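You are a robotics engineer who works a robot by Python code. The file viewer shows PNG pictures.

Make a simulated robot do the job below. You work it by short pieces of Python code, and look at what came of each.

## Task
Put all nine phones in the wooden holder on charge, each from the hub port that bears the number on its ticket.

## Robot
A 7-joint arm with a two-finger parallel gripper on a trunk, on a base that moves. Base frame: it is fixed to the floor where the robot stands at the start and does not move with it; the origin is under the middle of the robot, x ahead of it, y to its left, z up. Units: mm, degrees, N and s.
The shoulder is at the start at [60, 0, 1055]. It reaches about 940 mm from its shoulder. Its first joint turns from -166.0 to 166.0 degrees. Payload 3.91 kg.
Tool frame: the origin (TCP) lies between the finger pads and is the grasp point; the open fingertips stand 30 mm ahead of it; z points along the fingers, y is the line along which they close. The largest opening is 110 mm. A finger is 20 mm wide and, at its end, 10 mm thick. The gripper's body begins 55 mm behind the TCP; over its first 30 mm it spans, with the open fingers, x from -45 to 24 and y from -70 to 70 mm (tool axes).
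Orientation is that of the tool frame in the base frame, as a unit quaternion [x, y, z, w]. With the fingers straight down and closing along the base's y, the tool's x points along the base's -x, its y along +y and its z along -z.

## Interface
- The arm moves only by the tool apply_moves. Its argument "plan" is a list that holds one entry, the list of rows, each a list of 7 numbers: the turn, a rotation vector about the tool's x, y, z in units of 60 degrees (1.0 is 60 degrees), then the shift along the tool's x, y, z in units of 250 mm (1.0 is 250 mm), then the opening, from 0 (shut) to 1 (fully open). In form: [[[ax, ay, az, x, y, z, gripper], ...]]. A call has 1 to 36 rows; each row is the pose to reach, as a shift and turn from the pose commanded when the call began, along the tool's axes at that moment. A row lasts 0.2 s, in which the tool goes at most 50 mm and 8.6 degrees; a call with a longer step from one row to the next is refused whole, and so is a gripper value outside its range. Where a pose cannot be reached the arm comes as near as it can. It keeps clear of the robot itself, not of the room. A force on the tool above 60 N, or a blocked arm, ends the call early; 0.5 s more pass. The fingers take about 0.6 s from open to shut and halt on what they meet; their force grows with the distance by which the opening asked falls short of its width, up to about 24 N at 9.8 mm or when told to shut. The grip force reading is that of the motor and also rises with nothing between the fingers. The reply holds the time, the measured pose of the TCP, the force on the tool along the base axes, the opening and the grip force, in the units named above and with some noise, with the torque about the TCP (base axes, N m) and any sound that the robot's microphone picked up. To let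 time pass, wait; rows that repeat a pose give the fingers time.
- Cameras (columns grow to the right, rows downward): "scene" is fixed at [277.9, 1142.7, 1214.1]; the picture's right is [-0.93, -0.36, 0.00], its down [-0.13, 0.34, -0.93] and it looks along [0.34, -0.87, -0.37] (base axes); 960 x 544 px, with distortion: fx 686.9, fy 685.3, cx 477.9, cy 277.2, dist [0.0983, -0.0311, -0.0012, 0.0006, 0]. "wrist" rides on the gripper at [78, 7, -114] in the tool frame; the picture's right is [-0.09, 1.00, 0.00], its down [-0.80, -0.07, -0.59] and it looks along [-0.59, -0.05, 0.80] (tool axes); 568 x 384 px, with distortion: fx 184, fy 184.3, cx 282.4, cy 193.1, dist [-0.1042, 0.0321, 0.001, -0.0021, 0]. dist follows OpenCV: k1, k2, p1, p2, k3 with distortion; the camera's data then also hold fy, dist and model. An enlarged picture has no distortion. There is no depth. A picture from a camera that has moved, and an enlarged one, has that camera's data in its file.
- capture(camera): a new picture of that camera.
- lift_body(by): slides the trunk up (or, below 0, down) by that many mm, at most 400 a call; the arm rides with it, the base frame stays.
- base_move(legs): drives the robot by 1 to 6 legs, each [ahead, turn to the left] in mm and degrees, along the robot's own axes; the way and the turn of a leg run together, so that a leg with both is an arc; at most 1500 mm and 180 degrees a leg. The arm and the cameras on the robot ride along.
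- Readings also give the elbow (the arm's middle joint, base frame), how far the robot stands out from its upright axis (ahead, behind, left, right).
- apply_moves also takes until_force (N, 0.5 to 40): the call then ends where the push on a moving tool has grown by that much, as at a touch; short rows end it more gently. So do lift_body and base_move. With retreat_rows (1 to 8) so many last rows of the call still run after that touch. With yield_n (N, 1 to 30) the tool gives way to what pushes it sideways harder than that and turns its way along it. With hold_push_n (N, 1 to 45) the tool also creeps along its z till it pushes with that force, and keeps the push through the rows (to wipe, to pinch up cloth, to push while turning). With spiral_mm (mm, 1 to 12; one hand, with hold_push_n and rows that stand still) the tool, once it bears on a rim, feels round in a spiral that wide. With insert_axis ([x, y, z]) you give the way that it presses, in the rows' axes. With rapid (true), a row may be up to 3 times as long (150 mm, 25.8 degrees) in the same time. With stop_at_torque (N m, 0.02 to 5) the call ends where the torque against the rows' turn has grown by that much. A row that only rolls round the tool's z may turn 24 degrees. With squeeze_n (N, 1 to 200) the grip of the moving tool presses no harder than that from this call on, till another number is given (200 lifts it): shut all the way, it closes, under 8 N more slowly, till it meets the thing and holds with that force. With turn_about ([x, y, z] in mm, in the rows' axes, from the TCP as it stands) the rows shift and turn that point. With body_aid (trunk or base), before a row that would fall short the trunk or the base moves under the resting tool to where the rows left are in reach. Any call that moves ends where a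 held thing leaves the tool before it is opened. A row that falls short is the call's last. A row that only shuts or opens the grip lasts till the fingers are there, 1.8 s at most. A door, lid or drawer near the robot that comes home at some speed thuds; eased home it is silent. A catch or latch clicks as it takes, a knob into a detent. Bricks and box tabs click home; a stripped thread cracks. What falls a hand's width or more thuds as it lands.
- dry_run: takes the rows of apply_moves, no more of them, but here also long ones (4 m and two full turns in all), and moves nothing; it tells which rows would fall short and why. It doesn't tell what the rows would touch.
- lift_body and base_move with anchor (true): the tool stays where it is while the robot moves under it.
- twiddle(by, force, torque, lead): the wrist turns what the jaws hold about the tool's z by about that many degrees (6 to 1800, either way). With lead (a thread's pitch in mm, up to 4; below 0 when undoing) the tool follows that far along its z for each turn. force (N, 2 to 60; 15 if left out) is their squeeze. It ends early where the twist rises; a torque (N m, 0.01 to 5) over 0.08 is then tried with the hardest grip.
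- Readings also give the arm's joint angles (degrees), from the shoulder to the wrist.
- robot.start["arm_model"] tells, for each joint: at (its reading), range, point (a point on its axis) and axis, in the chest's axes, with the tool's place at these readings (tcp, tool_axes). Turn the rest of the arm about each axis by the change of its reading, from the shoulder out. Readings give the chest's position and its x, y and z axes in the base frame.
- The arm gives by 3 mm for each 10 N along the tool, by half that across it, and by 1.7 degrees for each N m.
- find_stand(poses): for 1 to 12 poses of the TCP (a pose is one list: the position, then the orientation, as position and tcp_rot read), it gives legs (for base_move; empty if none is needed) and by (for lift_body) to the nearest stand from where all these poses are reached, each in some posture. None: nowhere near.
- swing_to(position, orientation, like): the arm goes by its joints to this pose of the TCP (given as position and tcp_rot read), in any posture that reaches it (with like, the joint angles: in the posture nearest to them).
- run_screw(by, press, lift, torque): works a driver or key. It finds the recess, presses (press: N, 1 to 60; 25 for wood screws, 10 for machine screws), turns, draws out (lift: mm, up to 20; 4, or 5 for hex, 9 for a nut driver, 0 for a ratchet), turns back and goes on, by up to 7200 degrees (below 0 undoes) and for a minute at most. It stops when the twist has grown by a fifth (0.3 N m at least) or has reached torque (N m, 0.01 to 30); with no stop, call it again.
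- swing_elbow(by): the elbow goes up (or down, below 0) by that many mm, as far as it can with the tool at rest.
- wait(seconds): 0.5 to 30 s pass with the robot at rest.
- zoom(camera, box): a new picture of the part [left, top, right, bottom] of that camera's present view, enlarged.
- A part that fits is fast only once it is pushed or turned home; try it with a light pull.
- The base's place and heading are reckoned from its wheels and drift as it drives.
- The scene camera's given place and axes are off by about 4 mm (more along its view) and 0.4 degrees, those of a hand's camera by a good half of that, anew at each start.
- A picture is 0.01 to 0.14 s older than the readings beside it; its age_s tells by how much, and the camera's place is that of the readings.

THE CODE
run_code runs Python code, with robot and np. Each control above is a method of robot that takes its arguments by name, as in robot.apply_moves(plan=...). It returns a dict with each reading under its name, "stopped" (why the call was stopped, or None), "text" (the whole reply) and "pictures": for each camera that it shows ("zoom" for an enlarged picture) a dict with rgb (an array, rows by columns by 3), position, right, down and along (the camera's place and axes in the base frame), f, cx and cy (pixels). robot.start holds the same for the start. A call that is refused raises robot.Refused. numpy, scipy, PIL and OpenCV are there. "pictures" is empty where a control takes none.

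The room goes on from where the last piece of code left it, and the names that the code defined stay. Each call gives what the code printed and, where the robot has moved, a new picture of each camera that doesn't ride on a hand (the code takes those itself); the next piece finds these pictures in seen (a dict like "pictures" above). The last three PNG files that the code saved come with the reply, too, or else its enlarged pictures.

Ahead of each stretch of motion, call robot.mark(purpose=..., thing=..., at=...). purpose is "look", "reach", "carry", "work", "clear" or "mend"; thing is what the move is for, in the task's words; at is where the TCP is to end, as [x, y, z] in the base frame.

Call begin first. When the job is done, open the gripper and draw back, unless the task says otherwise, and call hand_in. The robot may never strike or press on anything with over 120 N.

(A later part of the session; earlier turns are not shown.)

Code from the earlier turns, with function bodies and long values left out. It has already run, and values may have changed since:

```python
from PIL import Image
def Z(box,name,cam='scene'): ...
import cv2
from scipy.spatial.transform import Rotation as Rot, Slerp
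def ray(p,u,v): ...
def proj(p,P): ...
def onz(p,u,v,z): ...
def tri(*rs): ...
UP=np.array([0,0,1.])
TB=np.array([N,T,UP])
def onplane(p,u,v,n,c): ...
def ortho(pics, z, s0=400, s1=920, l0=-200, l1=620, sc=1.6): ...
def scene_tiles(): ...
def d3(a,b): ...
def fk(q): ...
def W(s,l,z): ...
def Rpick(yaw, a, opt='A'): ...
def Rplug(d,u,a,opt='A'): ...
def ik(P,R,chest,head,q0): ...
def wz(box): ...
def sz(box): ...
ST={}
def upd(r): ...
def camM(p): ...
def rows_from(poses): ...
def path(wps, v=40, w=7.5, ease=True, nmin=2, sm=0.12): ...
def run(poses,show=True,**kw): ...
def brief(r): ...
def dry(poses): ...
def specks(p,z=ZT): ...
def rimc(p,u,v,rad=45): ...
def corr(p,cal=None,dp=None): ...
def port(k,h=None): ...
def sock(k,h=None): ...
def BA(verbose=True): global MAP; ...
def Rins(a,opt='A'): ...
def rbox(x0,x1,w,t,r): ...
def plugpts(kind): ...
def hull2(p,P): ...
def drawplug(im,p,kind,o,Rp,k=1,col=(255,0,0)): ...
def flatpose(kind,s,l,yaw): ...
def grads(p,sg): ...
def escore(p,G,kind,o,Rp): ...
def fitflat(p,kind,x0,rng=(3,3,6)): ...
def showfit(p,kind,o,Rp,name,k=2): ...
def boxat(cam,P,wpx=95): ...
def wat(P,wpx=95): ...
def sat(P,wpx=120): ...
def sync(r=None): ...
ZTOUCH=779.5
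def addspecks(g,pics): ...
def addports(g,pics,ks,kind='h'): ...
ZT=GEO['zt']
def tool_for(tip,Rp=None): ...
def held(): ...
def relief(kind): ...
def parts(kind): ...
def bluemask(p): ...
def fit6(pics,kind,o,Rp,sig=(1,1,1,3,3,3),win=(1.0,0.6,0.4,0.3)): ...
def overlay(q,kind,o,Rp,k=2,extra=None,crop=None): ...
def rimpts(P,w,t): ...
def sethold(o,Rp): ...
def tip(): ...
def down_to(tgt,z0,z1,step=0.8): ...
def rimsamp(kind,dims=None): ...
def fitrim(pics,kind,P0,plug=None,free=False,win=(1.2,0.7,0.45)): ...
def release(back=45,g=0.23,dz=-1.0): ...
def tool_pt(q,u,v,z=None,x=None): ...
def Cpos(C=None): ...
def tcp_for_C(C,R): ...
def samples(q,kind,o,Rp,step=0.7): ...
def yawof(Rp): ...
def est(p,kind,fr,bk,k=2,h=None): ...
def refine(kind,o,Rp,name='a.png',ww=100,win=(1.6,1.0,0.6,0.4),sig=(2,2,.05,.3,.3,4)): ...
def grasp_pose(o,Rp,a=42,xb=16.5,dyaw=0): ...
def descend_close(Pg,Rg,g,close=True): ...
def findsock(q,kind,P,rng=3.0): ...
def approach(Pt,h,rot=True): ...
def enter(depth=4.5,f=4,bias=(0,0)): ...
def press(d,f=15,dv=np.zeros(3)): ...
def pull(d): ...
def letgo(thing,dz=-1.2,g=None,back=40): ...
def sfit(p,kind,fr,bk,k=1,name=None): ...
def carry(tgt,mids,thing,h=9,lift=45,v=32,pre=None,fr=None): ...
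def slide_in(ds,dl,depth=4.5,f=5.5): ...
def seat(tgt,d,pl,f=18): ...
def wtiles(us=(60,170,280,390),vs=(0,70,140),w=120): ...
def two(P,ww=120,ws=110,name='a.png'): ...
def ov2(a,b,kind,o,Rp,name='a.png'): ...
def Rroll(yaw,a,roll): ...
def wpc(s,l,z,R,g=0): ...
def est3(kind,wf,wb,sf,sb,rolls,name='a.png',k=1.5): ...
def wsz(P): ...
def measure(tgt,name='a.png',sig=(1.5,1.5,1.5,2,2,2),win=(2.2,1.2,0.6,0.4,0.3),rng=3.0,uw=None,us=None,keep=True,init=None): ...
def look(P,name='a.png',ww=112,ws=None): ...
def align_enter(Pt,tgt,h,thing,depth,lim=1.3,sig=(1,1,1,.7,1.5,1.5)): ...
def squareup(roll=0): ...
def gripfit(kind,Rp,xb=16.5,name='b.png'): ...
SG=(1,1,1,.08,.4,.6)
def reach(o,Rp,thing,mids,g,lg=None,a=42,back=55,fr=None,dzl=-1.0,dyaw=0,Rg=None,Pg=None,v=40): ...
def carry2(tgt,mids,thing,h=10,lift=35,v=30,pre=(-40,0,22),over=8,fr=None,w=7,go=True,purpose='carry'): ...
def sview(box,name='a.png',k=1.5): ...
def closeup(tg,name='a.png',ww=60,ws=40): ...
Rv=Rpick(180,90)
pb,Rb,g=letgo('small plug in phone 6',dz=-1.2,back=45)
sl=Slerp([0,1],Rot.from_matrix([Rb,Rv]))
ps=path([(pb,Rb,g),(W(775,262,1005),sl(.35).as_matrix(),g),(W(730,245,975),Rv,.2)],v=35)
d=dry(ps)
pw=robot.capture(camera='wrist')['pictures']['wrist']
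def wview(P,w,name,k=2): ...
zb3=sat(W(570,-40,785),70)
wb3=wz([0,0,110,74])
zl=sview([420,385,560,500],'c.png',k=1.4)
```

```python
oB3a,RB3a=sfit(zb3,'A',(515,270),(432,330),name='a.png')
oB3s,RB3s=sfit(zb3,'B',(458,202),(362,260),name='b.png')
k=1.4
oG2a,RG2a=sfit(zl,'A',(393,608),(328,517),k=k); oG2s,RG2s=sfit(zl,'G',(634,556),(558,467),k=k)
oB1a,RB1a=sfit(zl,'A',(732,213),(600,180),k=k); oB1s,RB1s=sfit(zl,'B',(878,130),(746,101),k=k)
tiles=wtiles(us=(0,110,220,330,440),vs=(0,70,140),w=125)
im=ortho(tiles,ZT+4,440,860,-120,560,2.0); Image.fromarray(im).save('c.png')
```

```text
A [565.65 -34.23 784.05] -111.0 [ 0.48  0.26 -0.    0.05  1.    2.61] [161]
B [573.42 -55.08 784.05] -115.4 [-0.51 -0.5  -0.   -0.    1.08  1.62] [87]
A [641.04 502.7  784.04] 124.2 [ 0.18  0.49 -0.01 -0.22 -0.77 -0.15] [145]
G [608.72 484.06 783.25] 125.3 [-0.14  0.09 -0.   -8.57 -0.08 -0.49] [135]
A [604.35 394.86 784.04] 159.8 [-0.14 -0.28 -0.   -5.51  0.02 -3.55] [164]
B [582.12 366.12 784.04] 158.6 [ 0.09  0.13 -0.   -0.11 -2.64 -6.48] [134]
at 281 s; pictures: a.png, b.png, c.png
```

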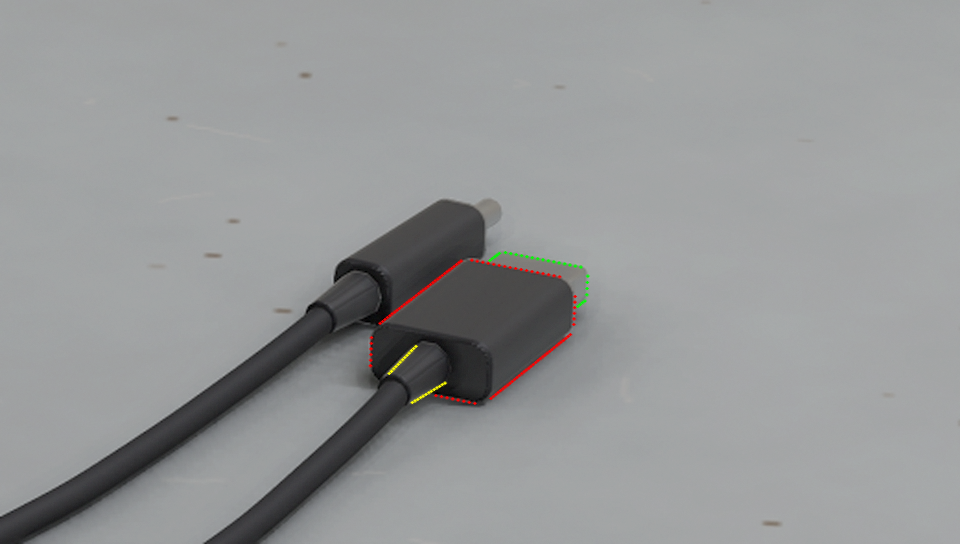

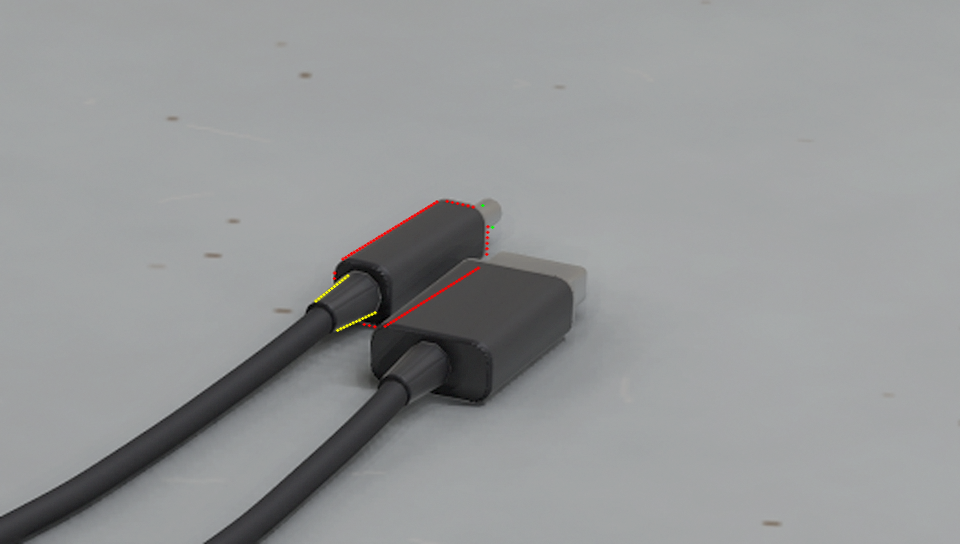

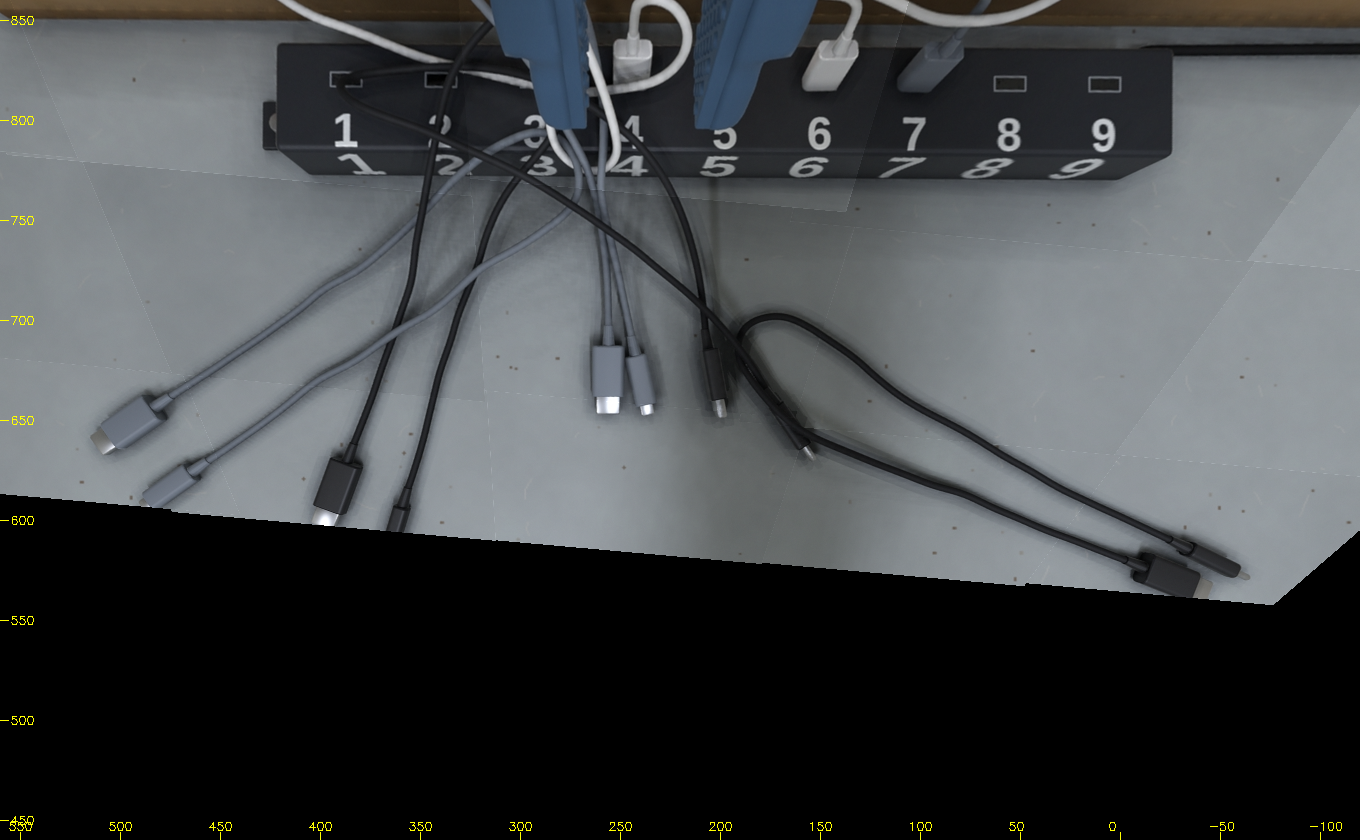

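```python
def offs(o,Rp,fwd,lat,a=42,dz=0):
    R=Rpick(yawof(Rp),a); d=Rp[:,0]*[1,1,0]; d/=np.linalg.norm(d); e=np.cross(UP,d); C=o+fwd*d+lat*e; C[2]=ZTOUCH+dz; return tcp_for_C(C,R),R
o,Rp=oB3a,RB3a
Pl,Rg=offs(o,Rp,-47,-6.5); print(TB@Pl, TB@np.cross(UP,Rp[:,0]))
sl=Slerp([0,1],Rot.from_matrix([ST['R'],Rg]))
ps=path([(W(650,130,935),sl(.6).as_matrix(),.2),(Pl+55*UP,Rg,.2),(Pl+18*UP,Rg,.2)])
d=dry(ps)
if d['text'].startswith('every'):
    robot.mark(purpose='reach',thing='USB plug of the right black cable',at=offs(o,Rp,-16.5,0)[0].tolist())
    r=run(ps)
    o,Rp=refine('A',o,Rp,ww=130,win=(2.5,1.6,1,.6,.4),sig=(2,2,.02,.2,.05,4))
```

```text
[582.78  26.25 807.01] [ 0.93 -0.36  0.  ]
every row is in reach
stop: None | tcp [583.43  26.35 823.59] | F [-0.71  0.47 -0.5 ] | gw 22.1 0.1 | q [ 36.  59.  41. 111. -82.  84. -13.] | t 284.3
   > joints allow a turn about the tool's z of: [190.0, -160.0]
plug [567.04 -35.14 784.04] -112.0 corr [ 0.35  1.62 -0.    0.08 -0.01 -1.06] [158]
at 284 s; pictures: scene, a.png
```

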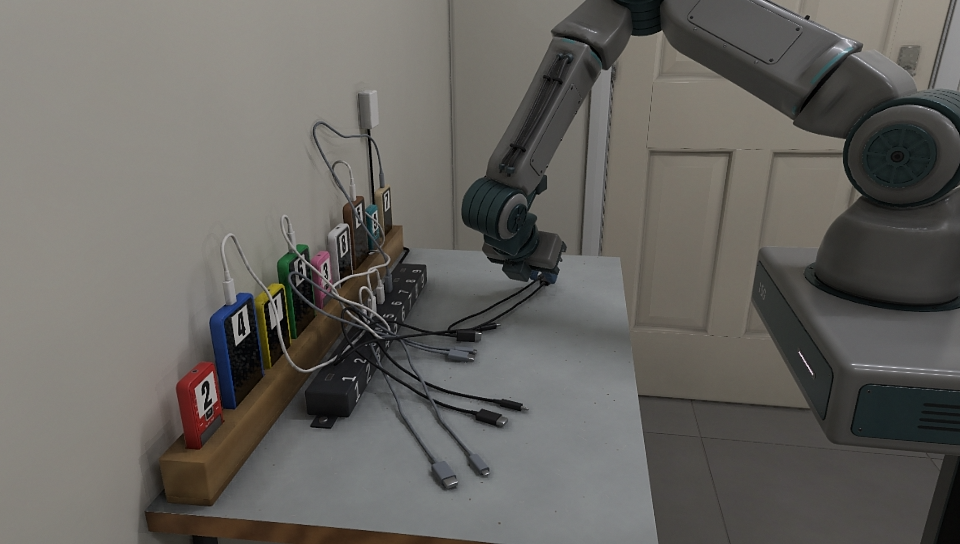

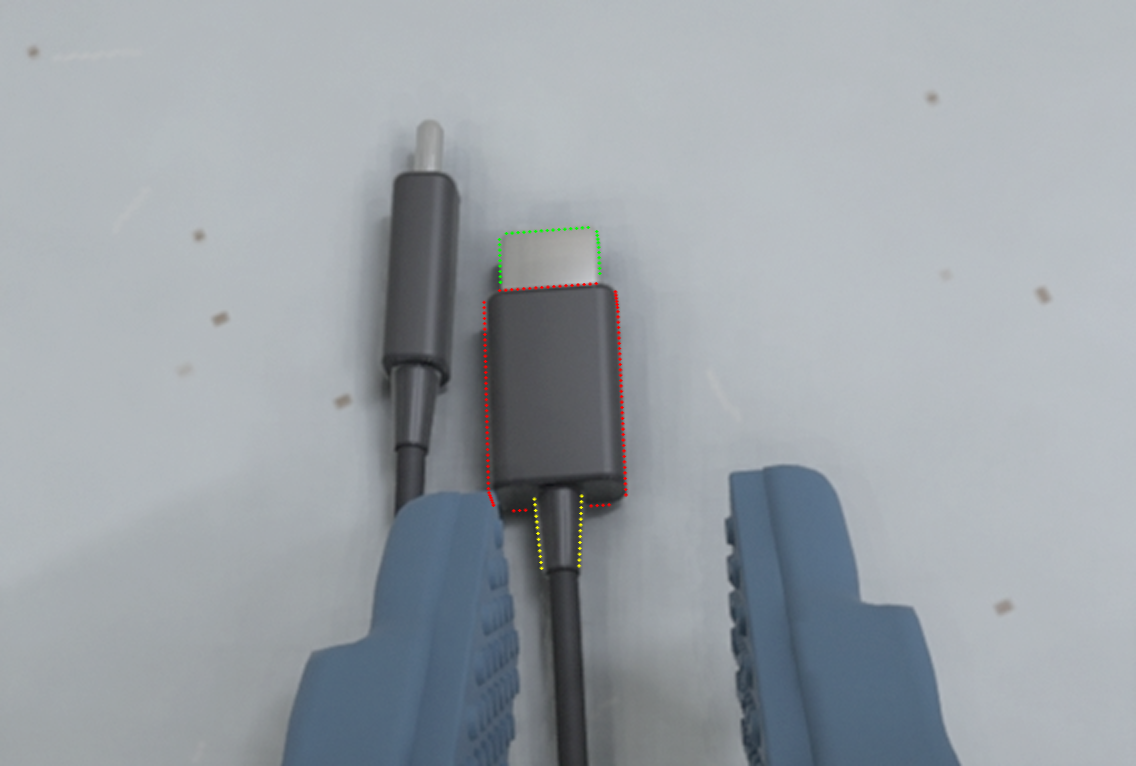

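```python
Pl,Rg=offs(o,Rp,-47,-6.3)
descend_close(Pl,Rg,.2,close=False)
dz=Cpos()[2]-ZTOUCH; print('dz',dz)
if dz<1.8:
    z=dz+0.4
    ps=[(offs(o,Rp,f,l_,dz=z)[0],Rg,g) for f,l_,g in [(-45,-4.5,.2),(-41,-1.5,.2),(-35,0,.2),(-27,0,.2),(-20,0,.2),(-16.5,0,.2)]]
    r=run(ps)
o2,Rp2=refine('A',o,Rp,ww=110,win=(2.5,1.6,1,.6,.4),sig=(2,2,.02,.2,.05,4))
```

```text
stop: stopped in row 8: the force on the tool changed by as much as was asked; the commanded pose now lies on the row's line, as far along as the tool got | tcp [582.86  23.25 807.08] | F [ 0.15 -0.24  0.4 ] | gw 22.1 0.1 | q [ 36.  61.  40. 109. -82.  84. -12.] | t 286.6
   > joints allow a turn about the tool's z of: [190.0, -160.0]
   > stopped in row 8: the force on the tool changed by as much as was asked; the commanded pose now lies on the row's line, as far along as the tool got
C [576.34   8.97 779.61]
dz 0.11280245637749431
stop: None | tcp [581.25  -2.37 808.18] | F [ 0.59  0.79 -0.3 ] | gw 22.1 0.1 | q [ 38.  60.  38. 109. -83.  82. -15.] | t 288.1
   > joints allow a turn about the tool's z of: [190.0, -150.0]
plug [566.14 -33.66 784.05] -112.0 corr [-1.04 -1.39 -0.   -0.01 -0.   -0.02] [160]
at 288 s; pictures: scene, a.png
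```

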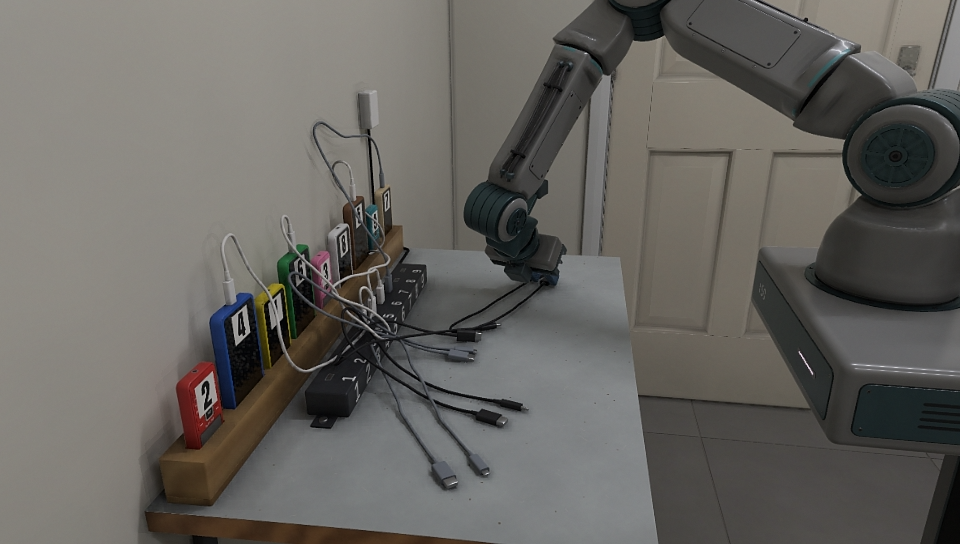

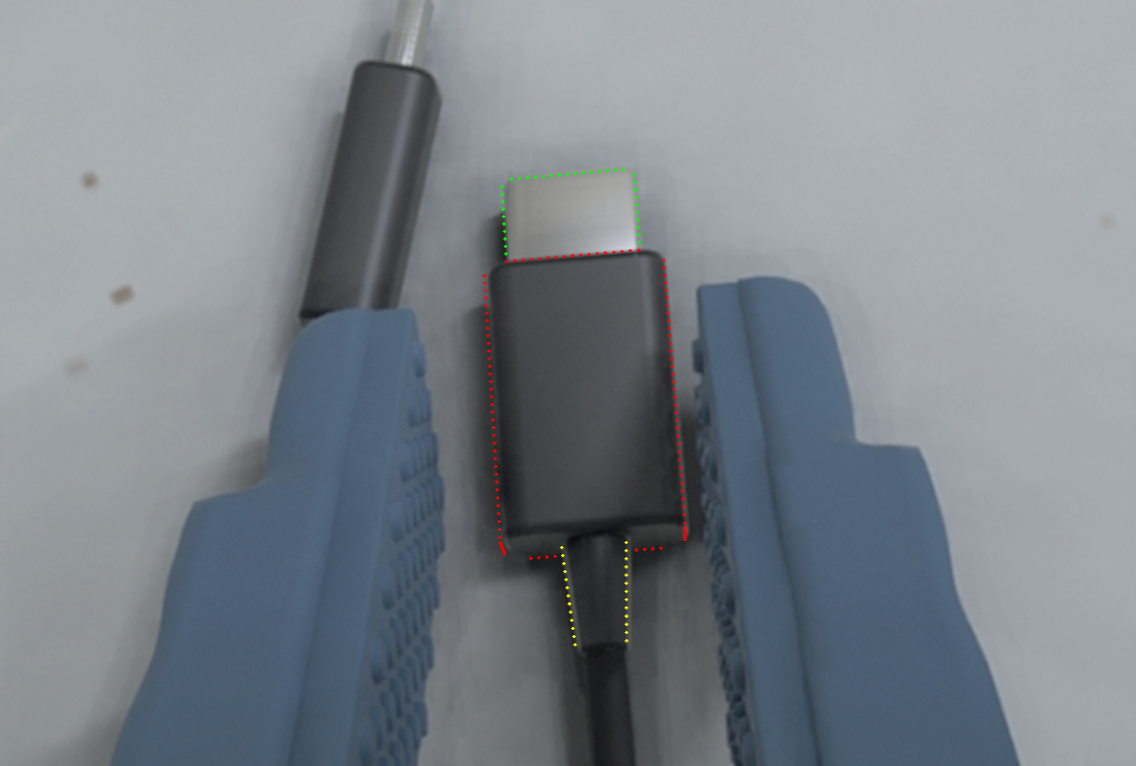

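```python
o,Rp=o2,Rp2
Pg,Rg=offs(o,Rp,-16.5,0,dz=0.3)
r=run([(Pg,Rg,.2),(Pg,Rg,0),(Pg,Rg,0)])
gripfit('A',Rp)
if 14<ST['gw']<16.5:
    Pi,Ri=tool_for(port(9)+10*UP); p0,R0_=ST['p'].copy(),ST['R'].copy(); sl=Slerp([0,1],Rot.from_matrix([R0_,Ri]))
    robot.mark(purpose='carry',thing='USB plug to hub port 9',at=(Pi-10*UP).tolist())
    ps=path([(p0+25*UP,R0_,0),(W(555,-60,865),sl(.08).as_matrix(),0),(W(560,-105,880),sl(.25).as_matrix(),0)],v=25)
    d=dry(ps)
    if d['text'].startswith('every'): r=run(ps)
    z1=sview([420,240,620,360])
```

```text
stop: None | tcp [576.98  -5.87 807.44] | F [-1.11 -0.36  2.1 ] | gw 15.1 24.2 | q [ 38.  60.  38. 110. -84.  82. -14.] | t 288.9
   > mean force: [-0.83, -0.06, 1.72]
   > joints allow a turn about the tool's z of: [190.0, -150.0]
grip corr [ 0.62  1.06 -0.    0.   -0.    1.55] [93]
[ 4.78 -0.18 39.75]
every row is in reach
stop: None | tcp [ 560.   -106.23  881.83] | F [ 0.81 -0.5   0.  ] | gw 15.1 23.5 | q [ 62.  47.  46. 112. -77.  62. -20.] | t 291.0
   > joints allow a turn about the tool's z of: [200.0, -150.0]
at 291 s; pictures: scene, b.png, a.png
```

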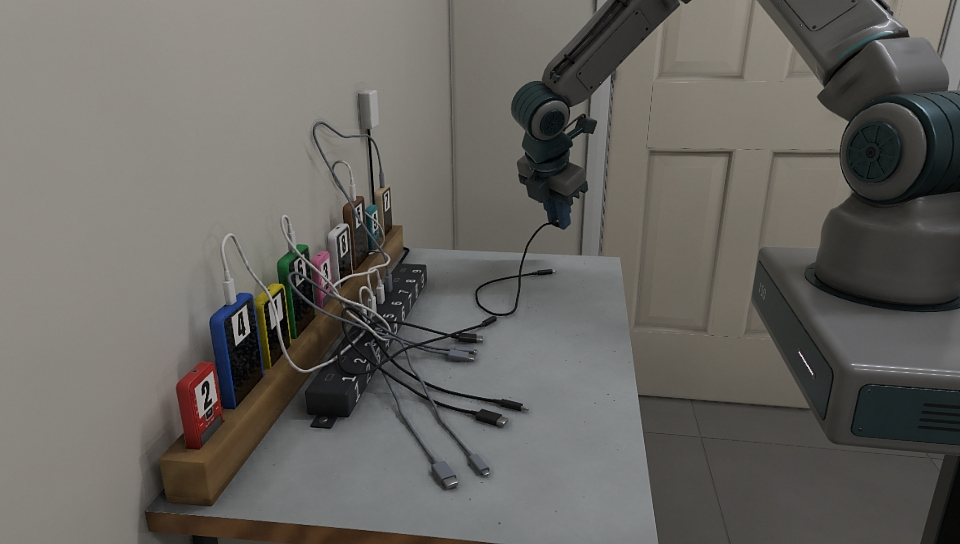

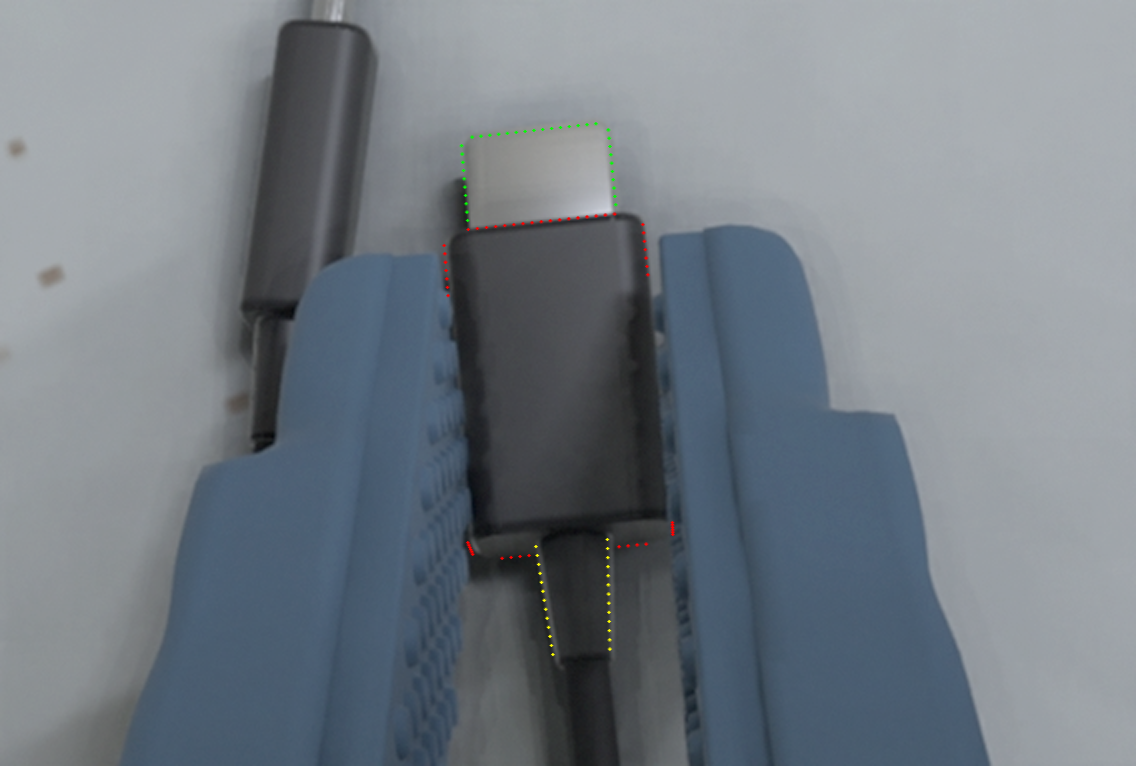

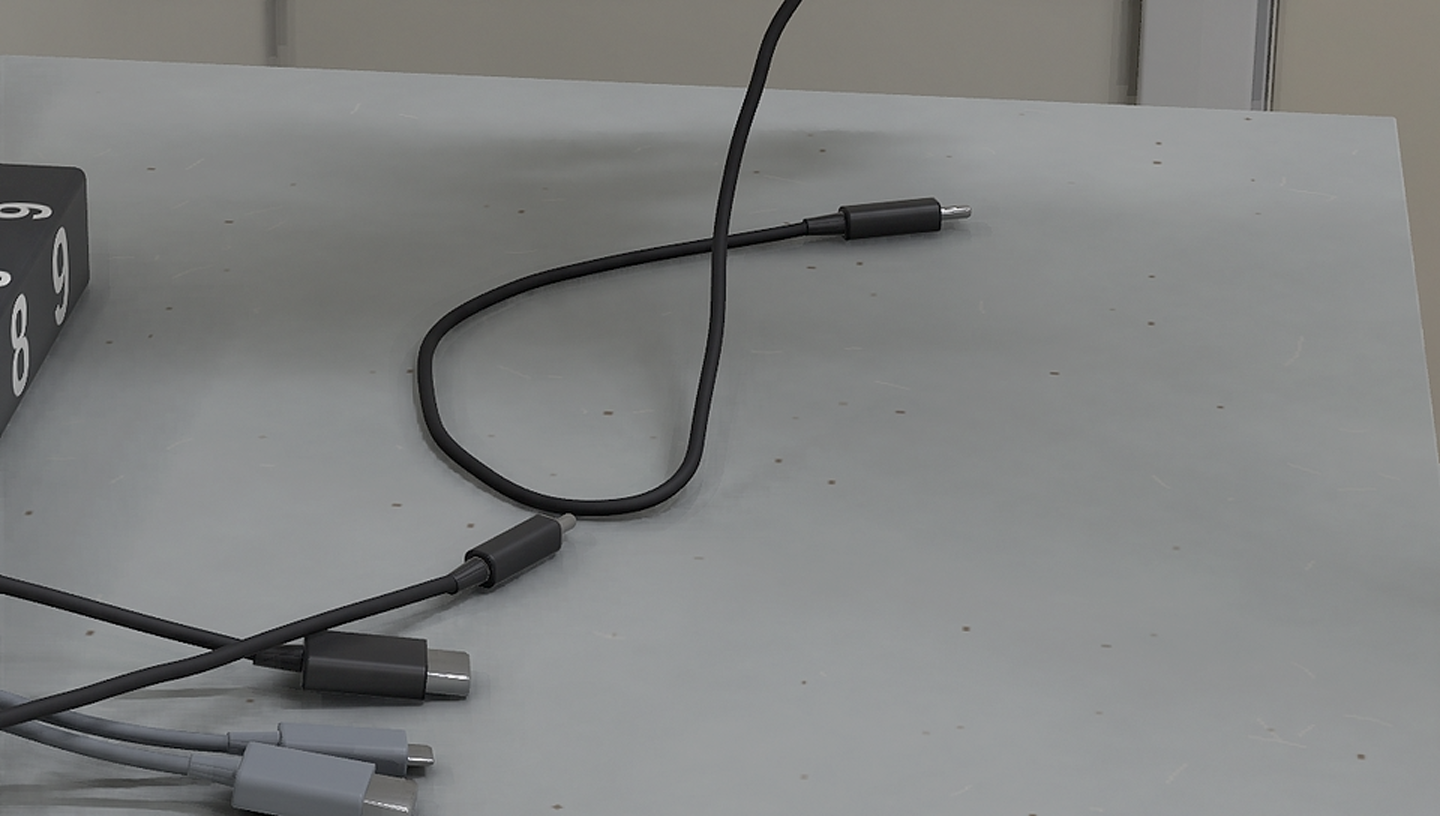

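```python
r=carry2(port(9),[W(700,-65,888)],'USB plug to hub port 9',lift=(50,0,5),fr=[.75],pre=(-30,-18,20))
if r: Pt=measure(port(9),sig=(1.5,1.5,1.5,.08,1.5,1))
```

```text
18 every row is in reach
stop: None | tcp [779.83  30.83 860.93] | F [0.14 0.17 0.3 ] | gw 15.1 23.8 | q [  58.   61.   53.  104. -117.   20.   73.] | t 295.1
   > joints allow a turn about the tool's z of: [140.0, -300.0]
err [ 1.22  1.56 -3.02]
fit [-0.6  -0.26  1.68 -0.05 -0.9  -0.18] [103, 101] | sock [801.1   31.36 813.1 ] shift [-0.47  1.54  0.64] cam [ 0.37 -0.18  0.69] scores 51 24
tip-socket [-0.07  0.26  7.48] ang [0.31 1.34 0.14]
at 295 s; pictures: scene, a.png
```

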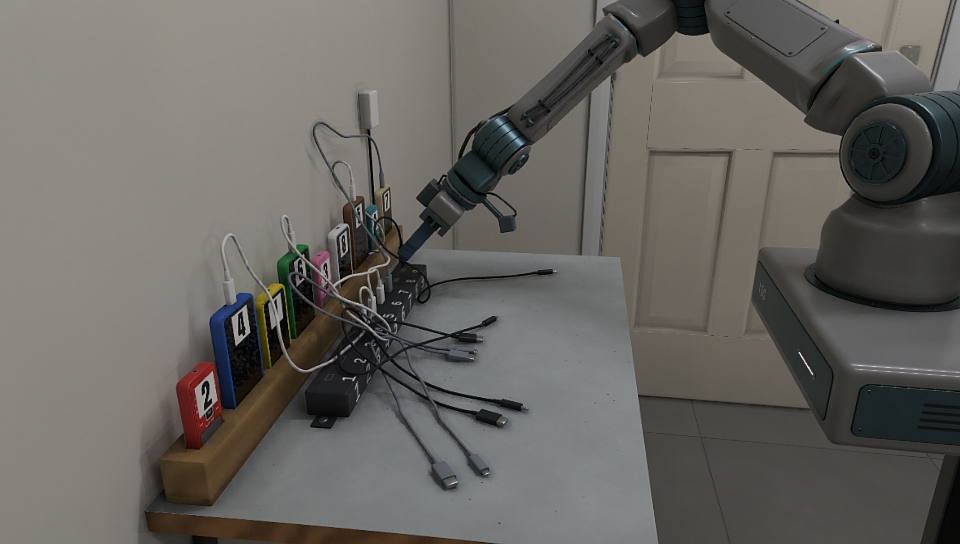

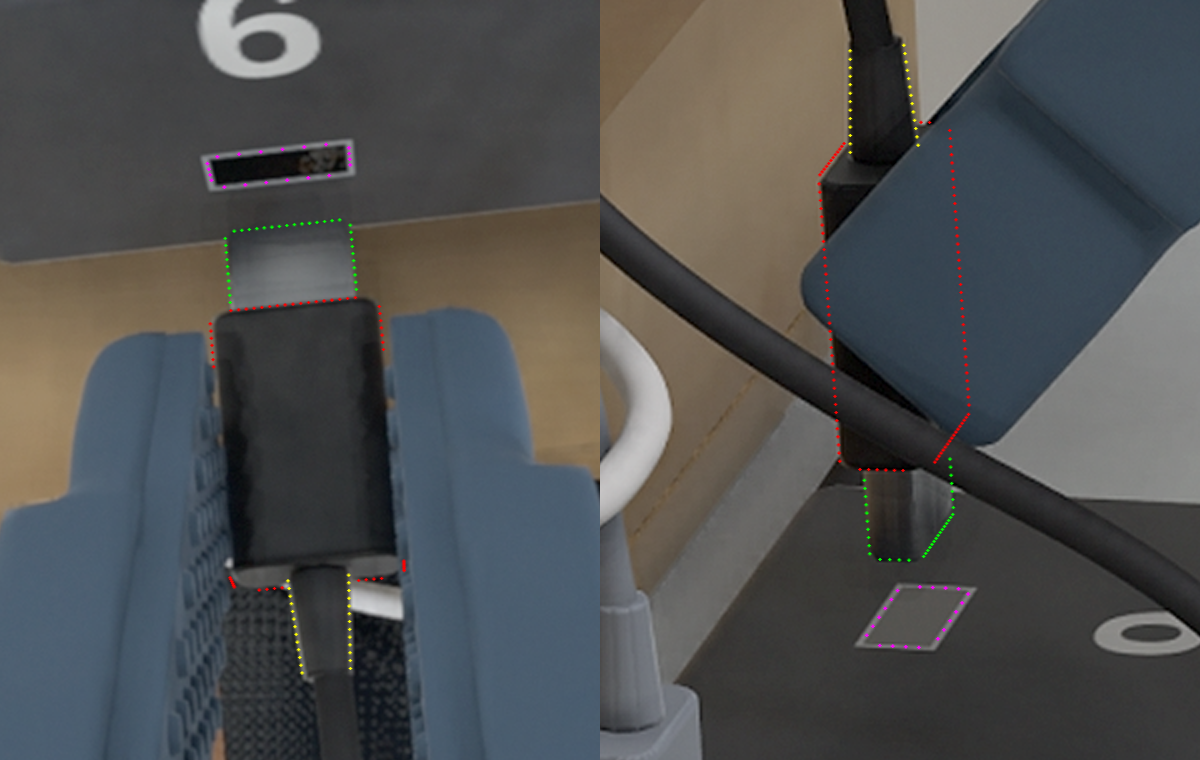

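```python
Pt=align_enter(Pt,port(9),5,'USB plug into hub port 9',6,sig=SG)
```

```text
stop: None | tcp [778.03  31.54 858.43] | F [ 1.01 -0.95 -0.7 ] | gw 15.1 24.5 | q [  60.   63.   56.  105. -123.   23.   76.] | t 296.0
   > joints allow a turn about the tool's z of: [140.0, -300.0]
fit [ 0.33  0.06 -0.71 -1.69 -0.   -0.05] [109, 120] | sock [801.14  31.26 813.04] shift [-0.44  1.44  0.59] cam [ 0.34 -0.19  0.71] scores 47 19
tip-socket [-0.13  0.82  5.29] ang [ 0.12 -0.19  1.8 ]
stop: stopped in row 6: the force on the tool changed by as much as was asked; the commanded pose now lies on the row's line, as far along as the tool got | tcp [778.45  29.63 853.73] | F [-0.47 -0.71  0.8 ] | gw 15.1 24.4 | q [  60.   64.   56.  105. -124.   23.   76.] | t 297.7
   > joints allow a turn about the tool's z of: [140.0, -300.0]
   > stopped in row 6: the force on the tool changed by as much as was asked; the commanded pose now lies on the row's line, as far along as the tool got
moved [ 0.42 -1.92 -4.7 ] h was 5.287192993077497
at 298 s; pictures: scene, a.png, b.png
```

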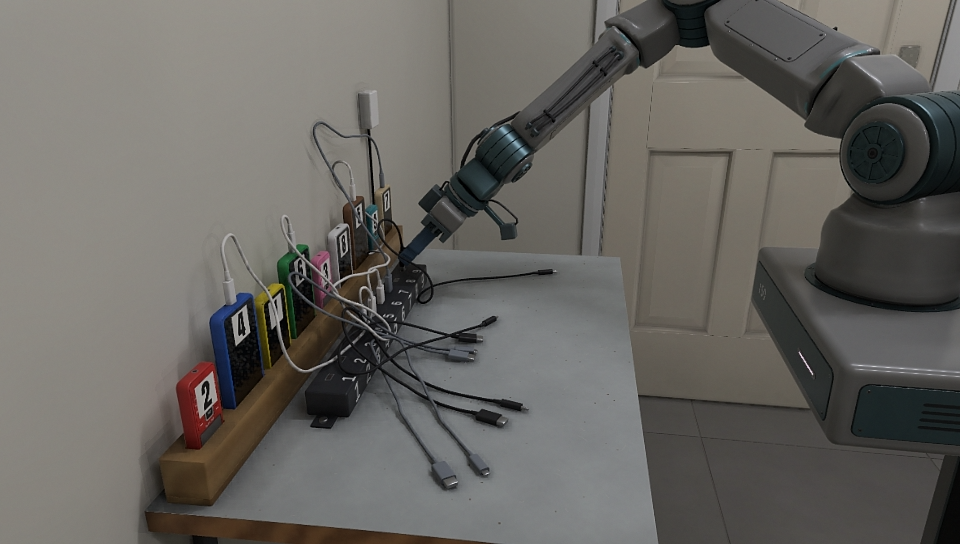

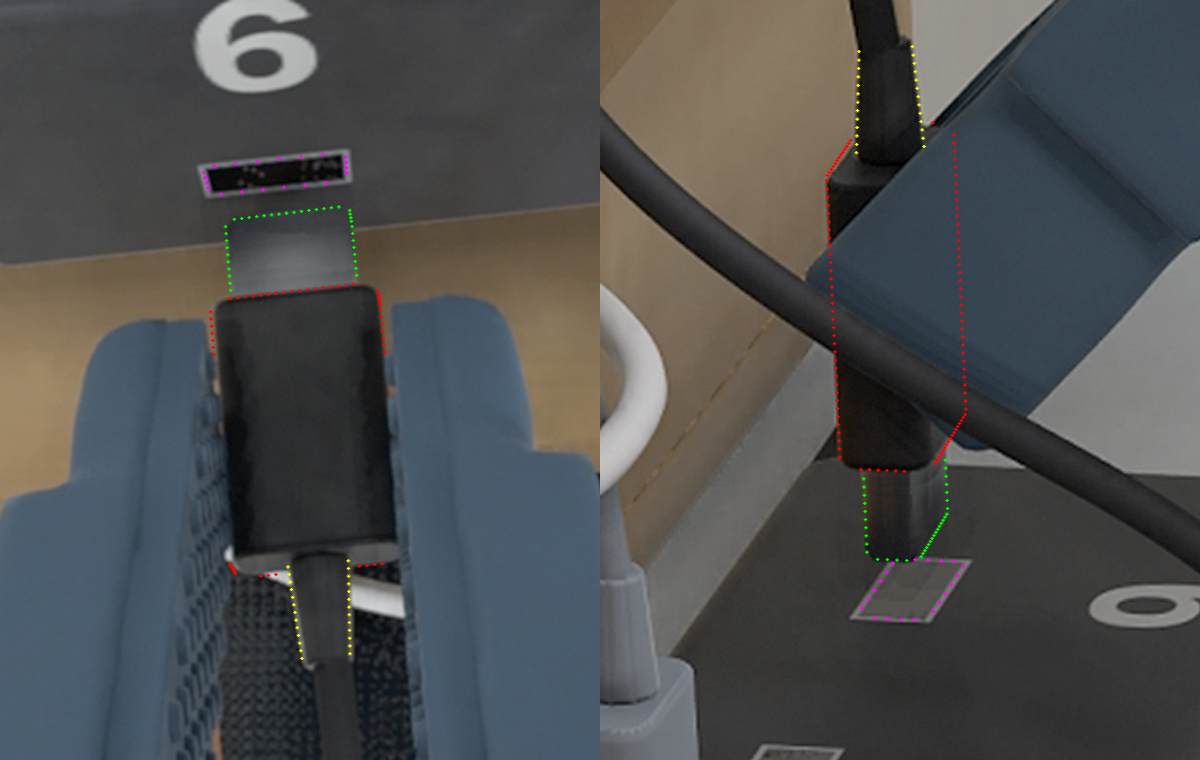

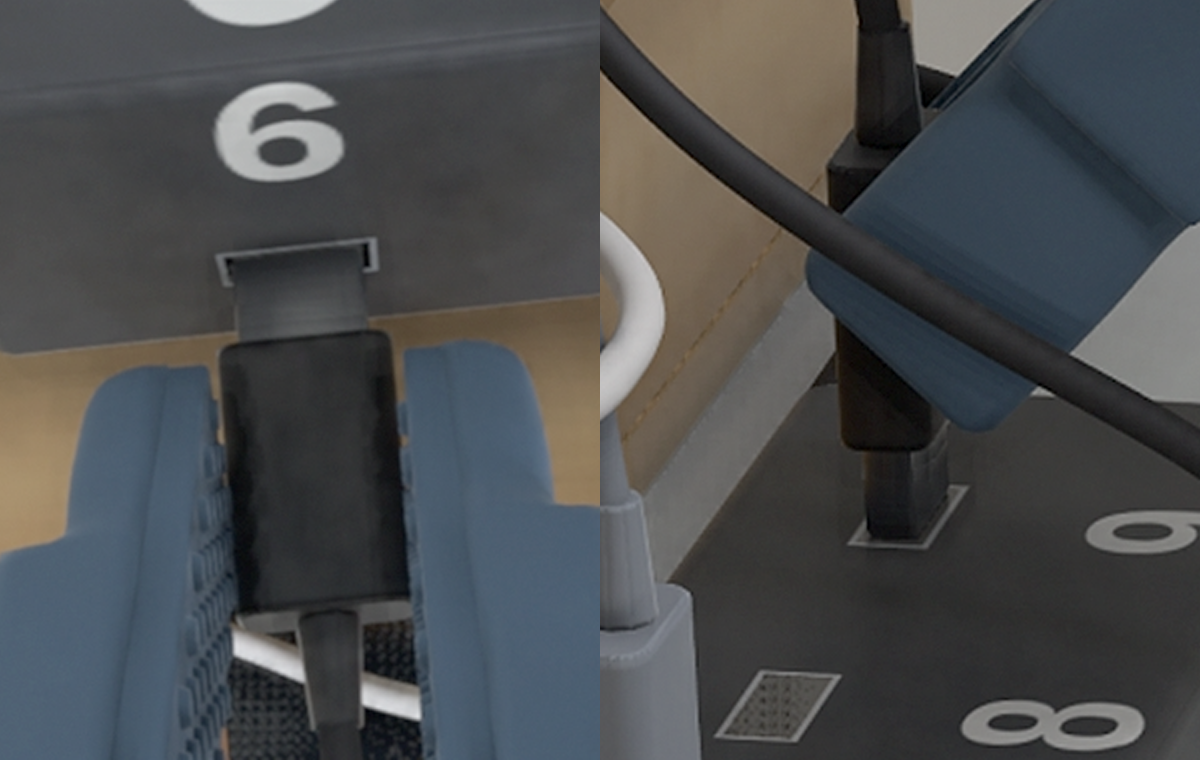

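```python
closeup(port(9),ww=66,ws=44)
```

```text
px/mm dN [1.8 9.8] dT [22.9 -2.5] dU [ 1.9 21.5]
px/mm dN [-23.8  -1.1] dT [-5.8  8.8] dU [ -1.1 -22.7]
at 298 s; pictures: a.png
```

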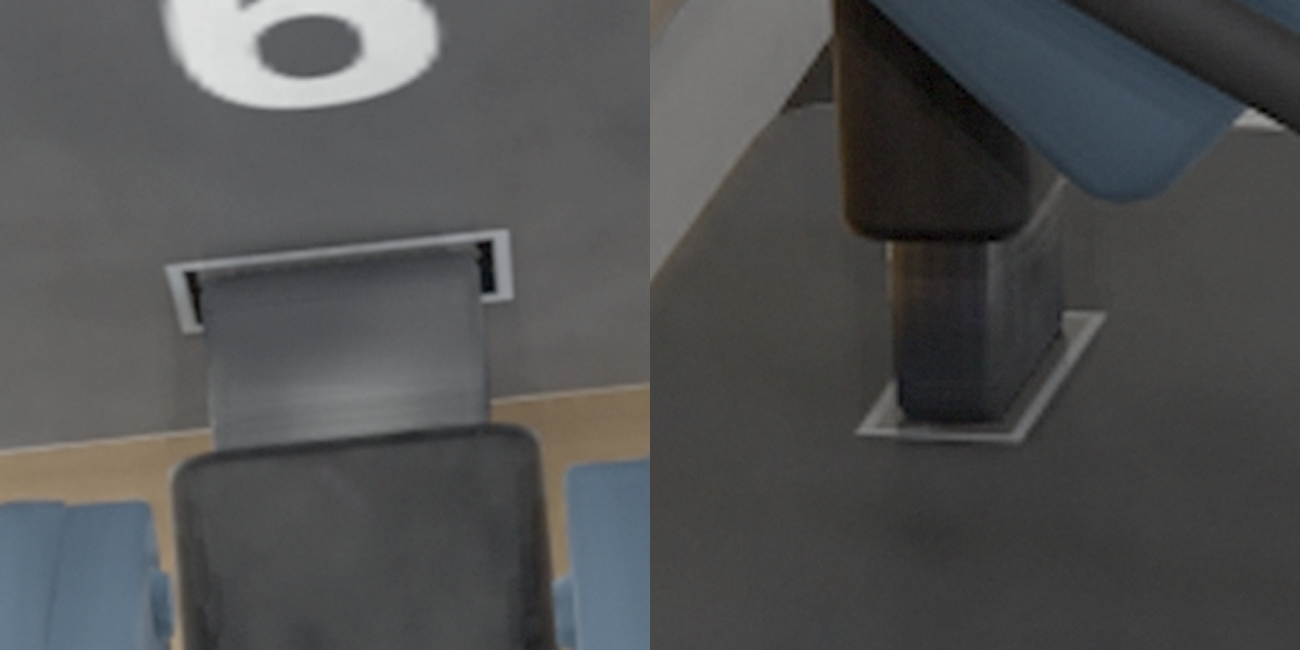

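```python
r=press(6,6)
look(port(9)+12*UP,'b.png')
```

```text
stop: stopped in row 6: the force on the tool changed by as much as was asked; the commanded pose now lies on the row's line, as far along as the tool got | tcp [778.41  29.44 851.48] | F [-0.31 -0.44 -0.4 ] | gw 15.1 24.4 | q [  60.   64.   56.  105. -124.   23.   77.] | t 299.5
   > joints allow a turn about the tool's z of: [140.0, -300.0]
   > stopped in row 6: the force on the tool changed by as much as was asked; the commanded pose now lies on the row's line, as far along as the tool got
moved [-0.05 -0.19 -2.25]
at 300 s; pictures: scene, b.png
```

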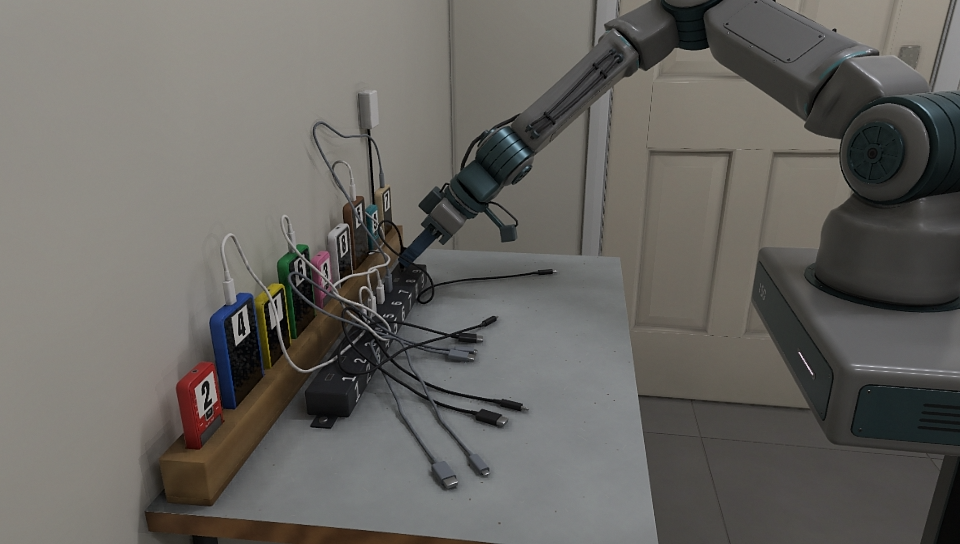

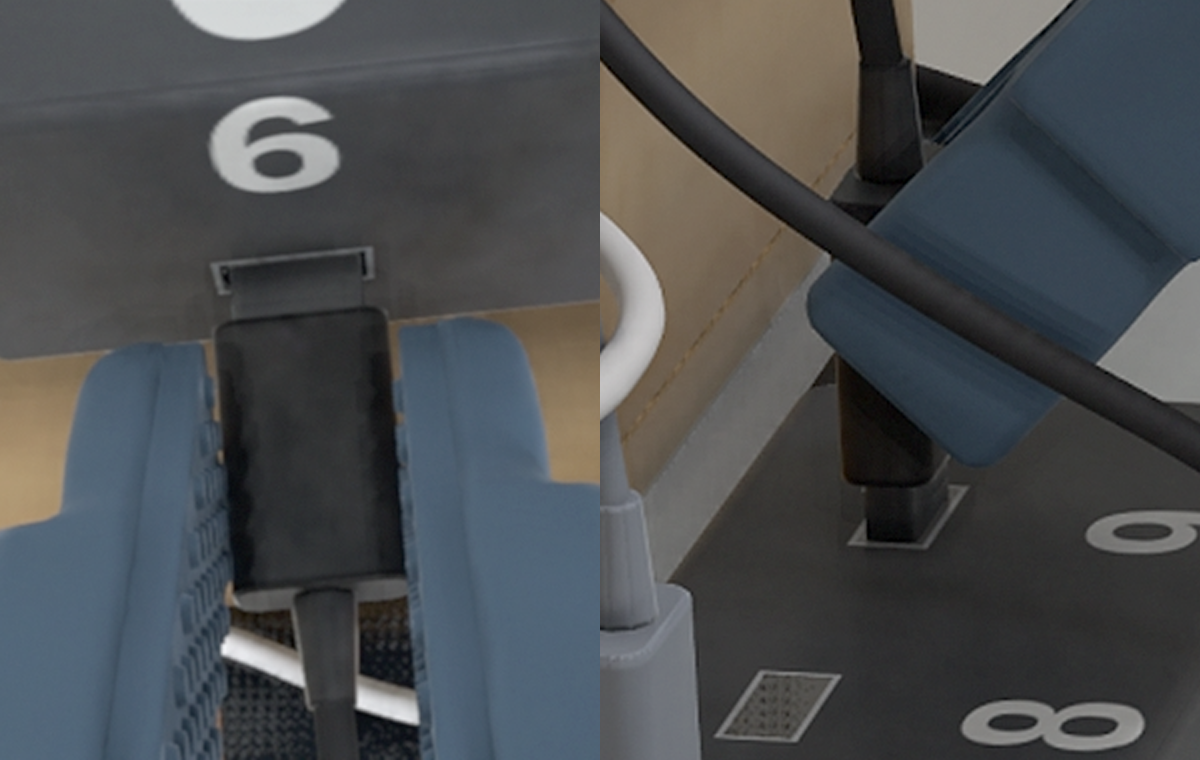

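```python
r=seat(port(9),11.5,6.8)
zb4=sat(W(580,-55,785),70); Image.fromarray(np.clip(255*(zb4['rgb']/255.)**0.7,0,255).astype(np.uint8)).save('a.png')
z1=sview([330,170,570,330],'c.png')
```

```text
stop: None | tcp [778.54  29.71 844.96] | F [-0.07 -0.29 11.2 ] | gw 15.0 24.0 | q [  60.   66.   57.  105. -127.   24.   78.] | t 302.0
   > joints allow a turn about the tool's z of: [140.0, -300.0]
   > heard: snap
moved [ 0.13  0.28 -6.52]
stop: None | tcp [778.15  28.13 845.21] | F [-2.42 -0.26 -2.2 ] | gw 15.0 23.6 | q [  60.   65.   56.  105. -125.   24.   76.] | t 303.1
   > mean force: [-2.15, -0.75, -2.28]
   > joints allow a turn about the tool's z of: [140.0, -300.0]
moved [-0.39 -1.58  0.25]
at 303 s; pictures: scene, b.png, a.png, c.png
```

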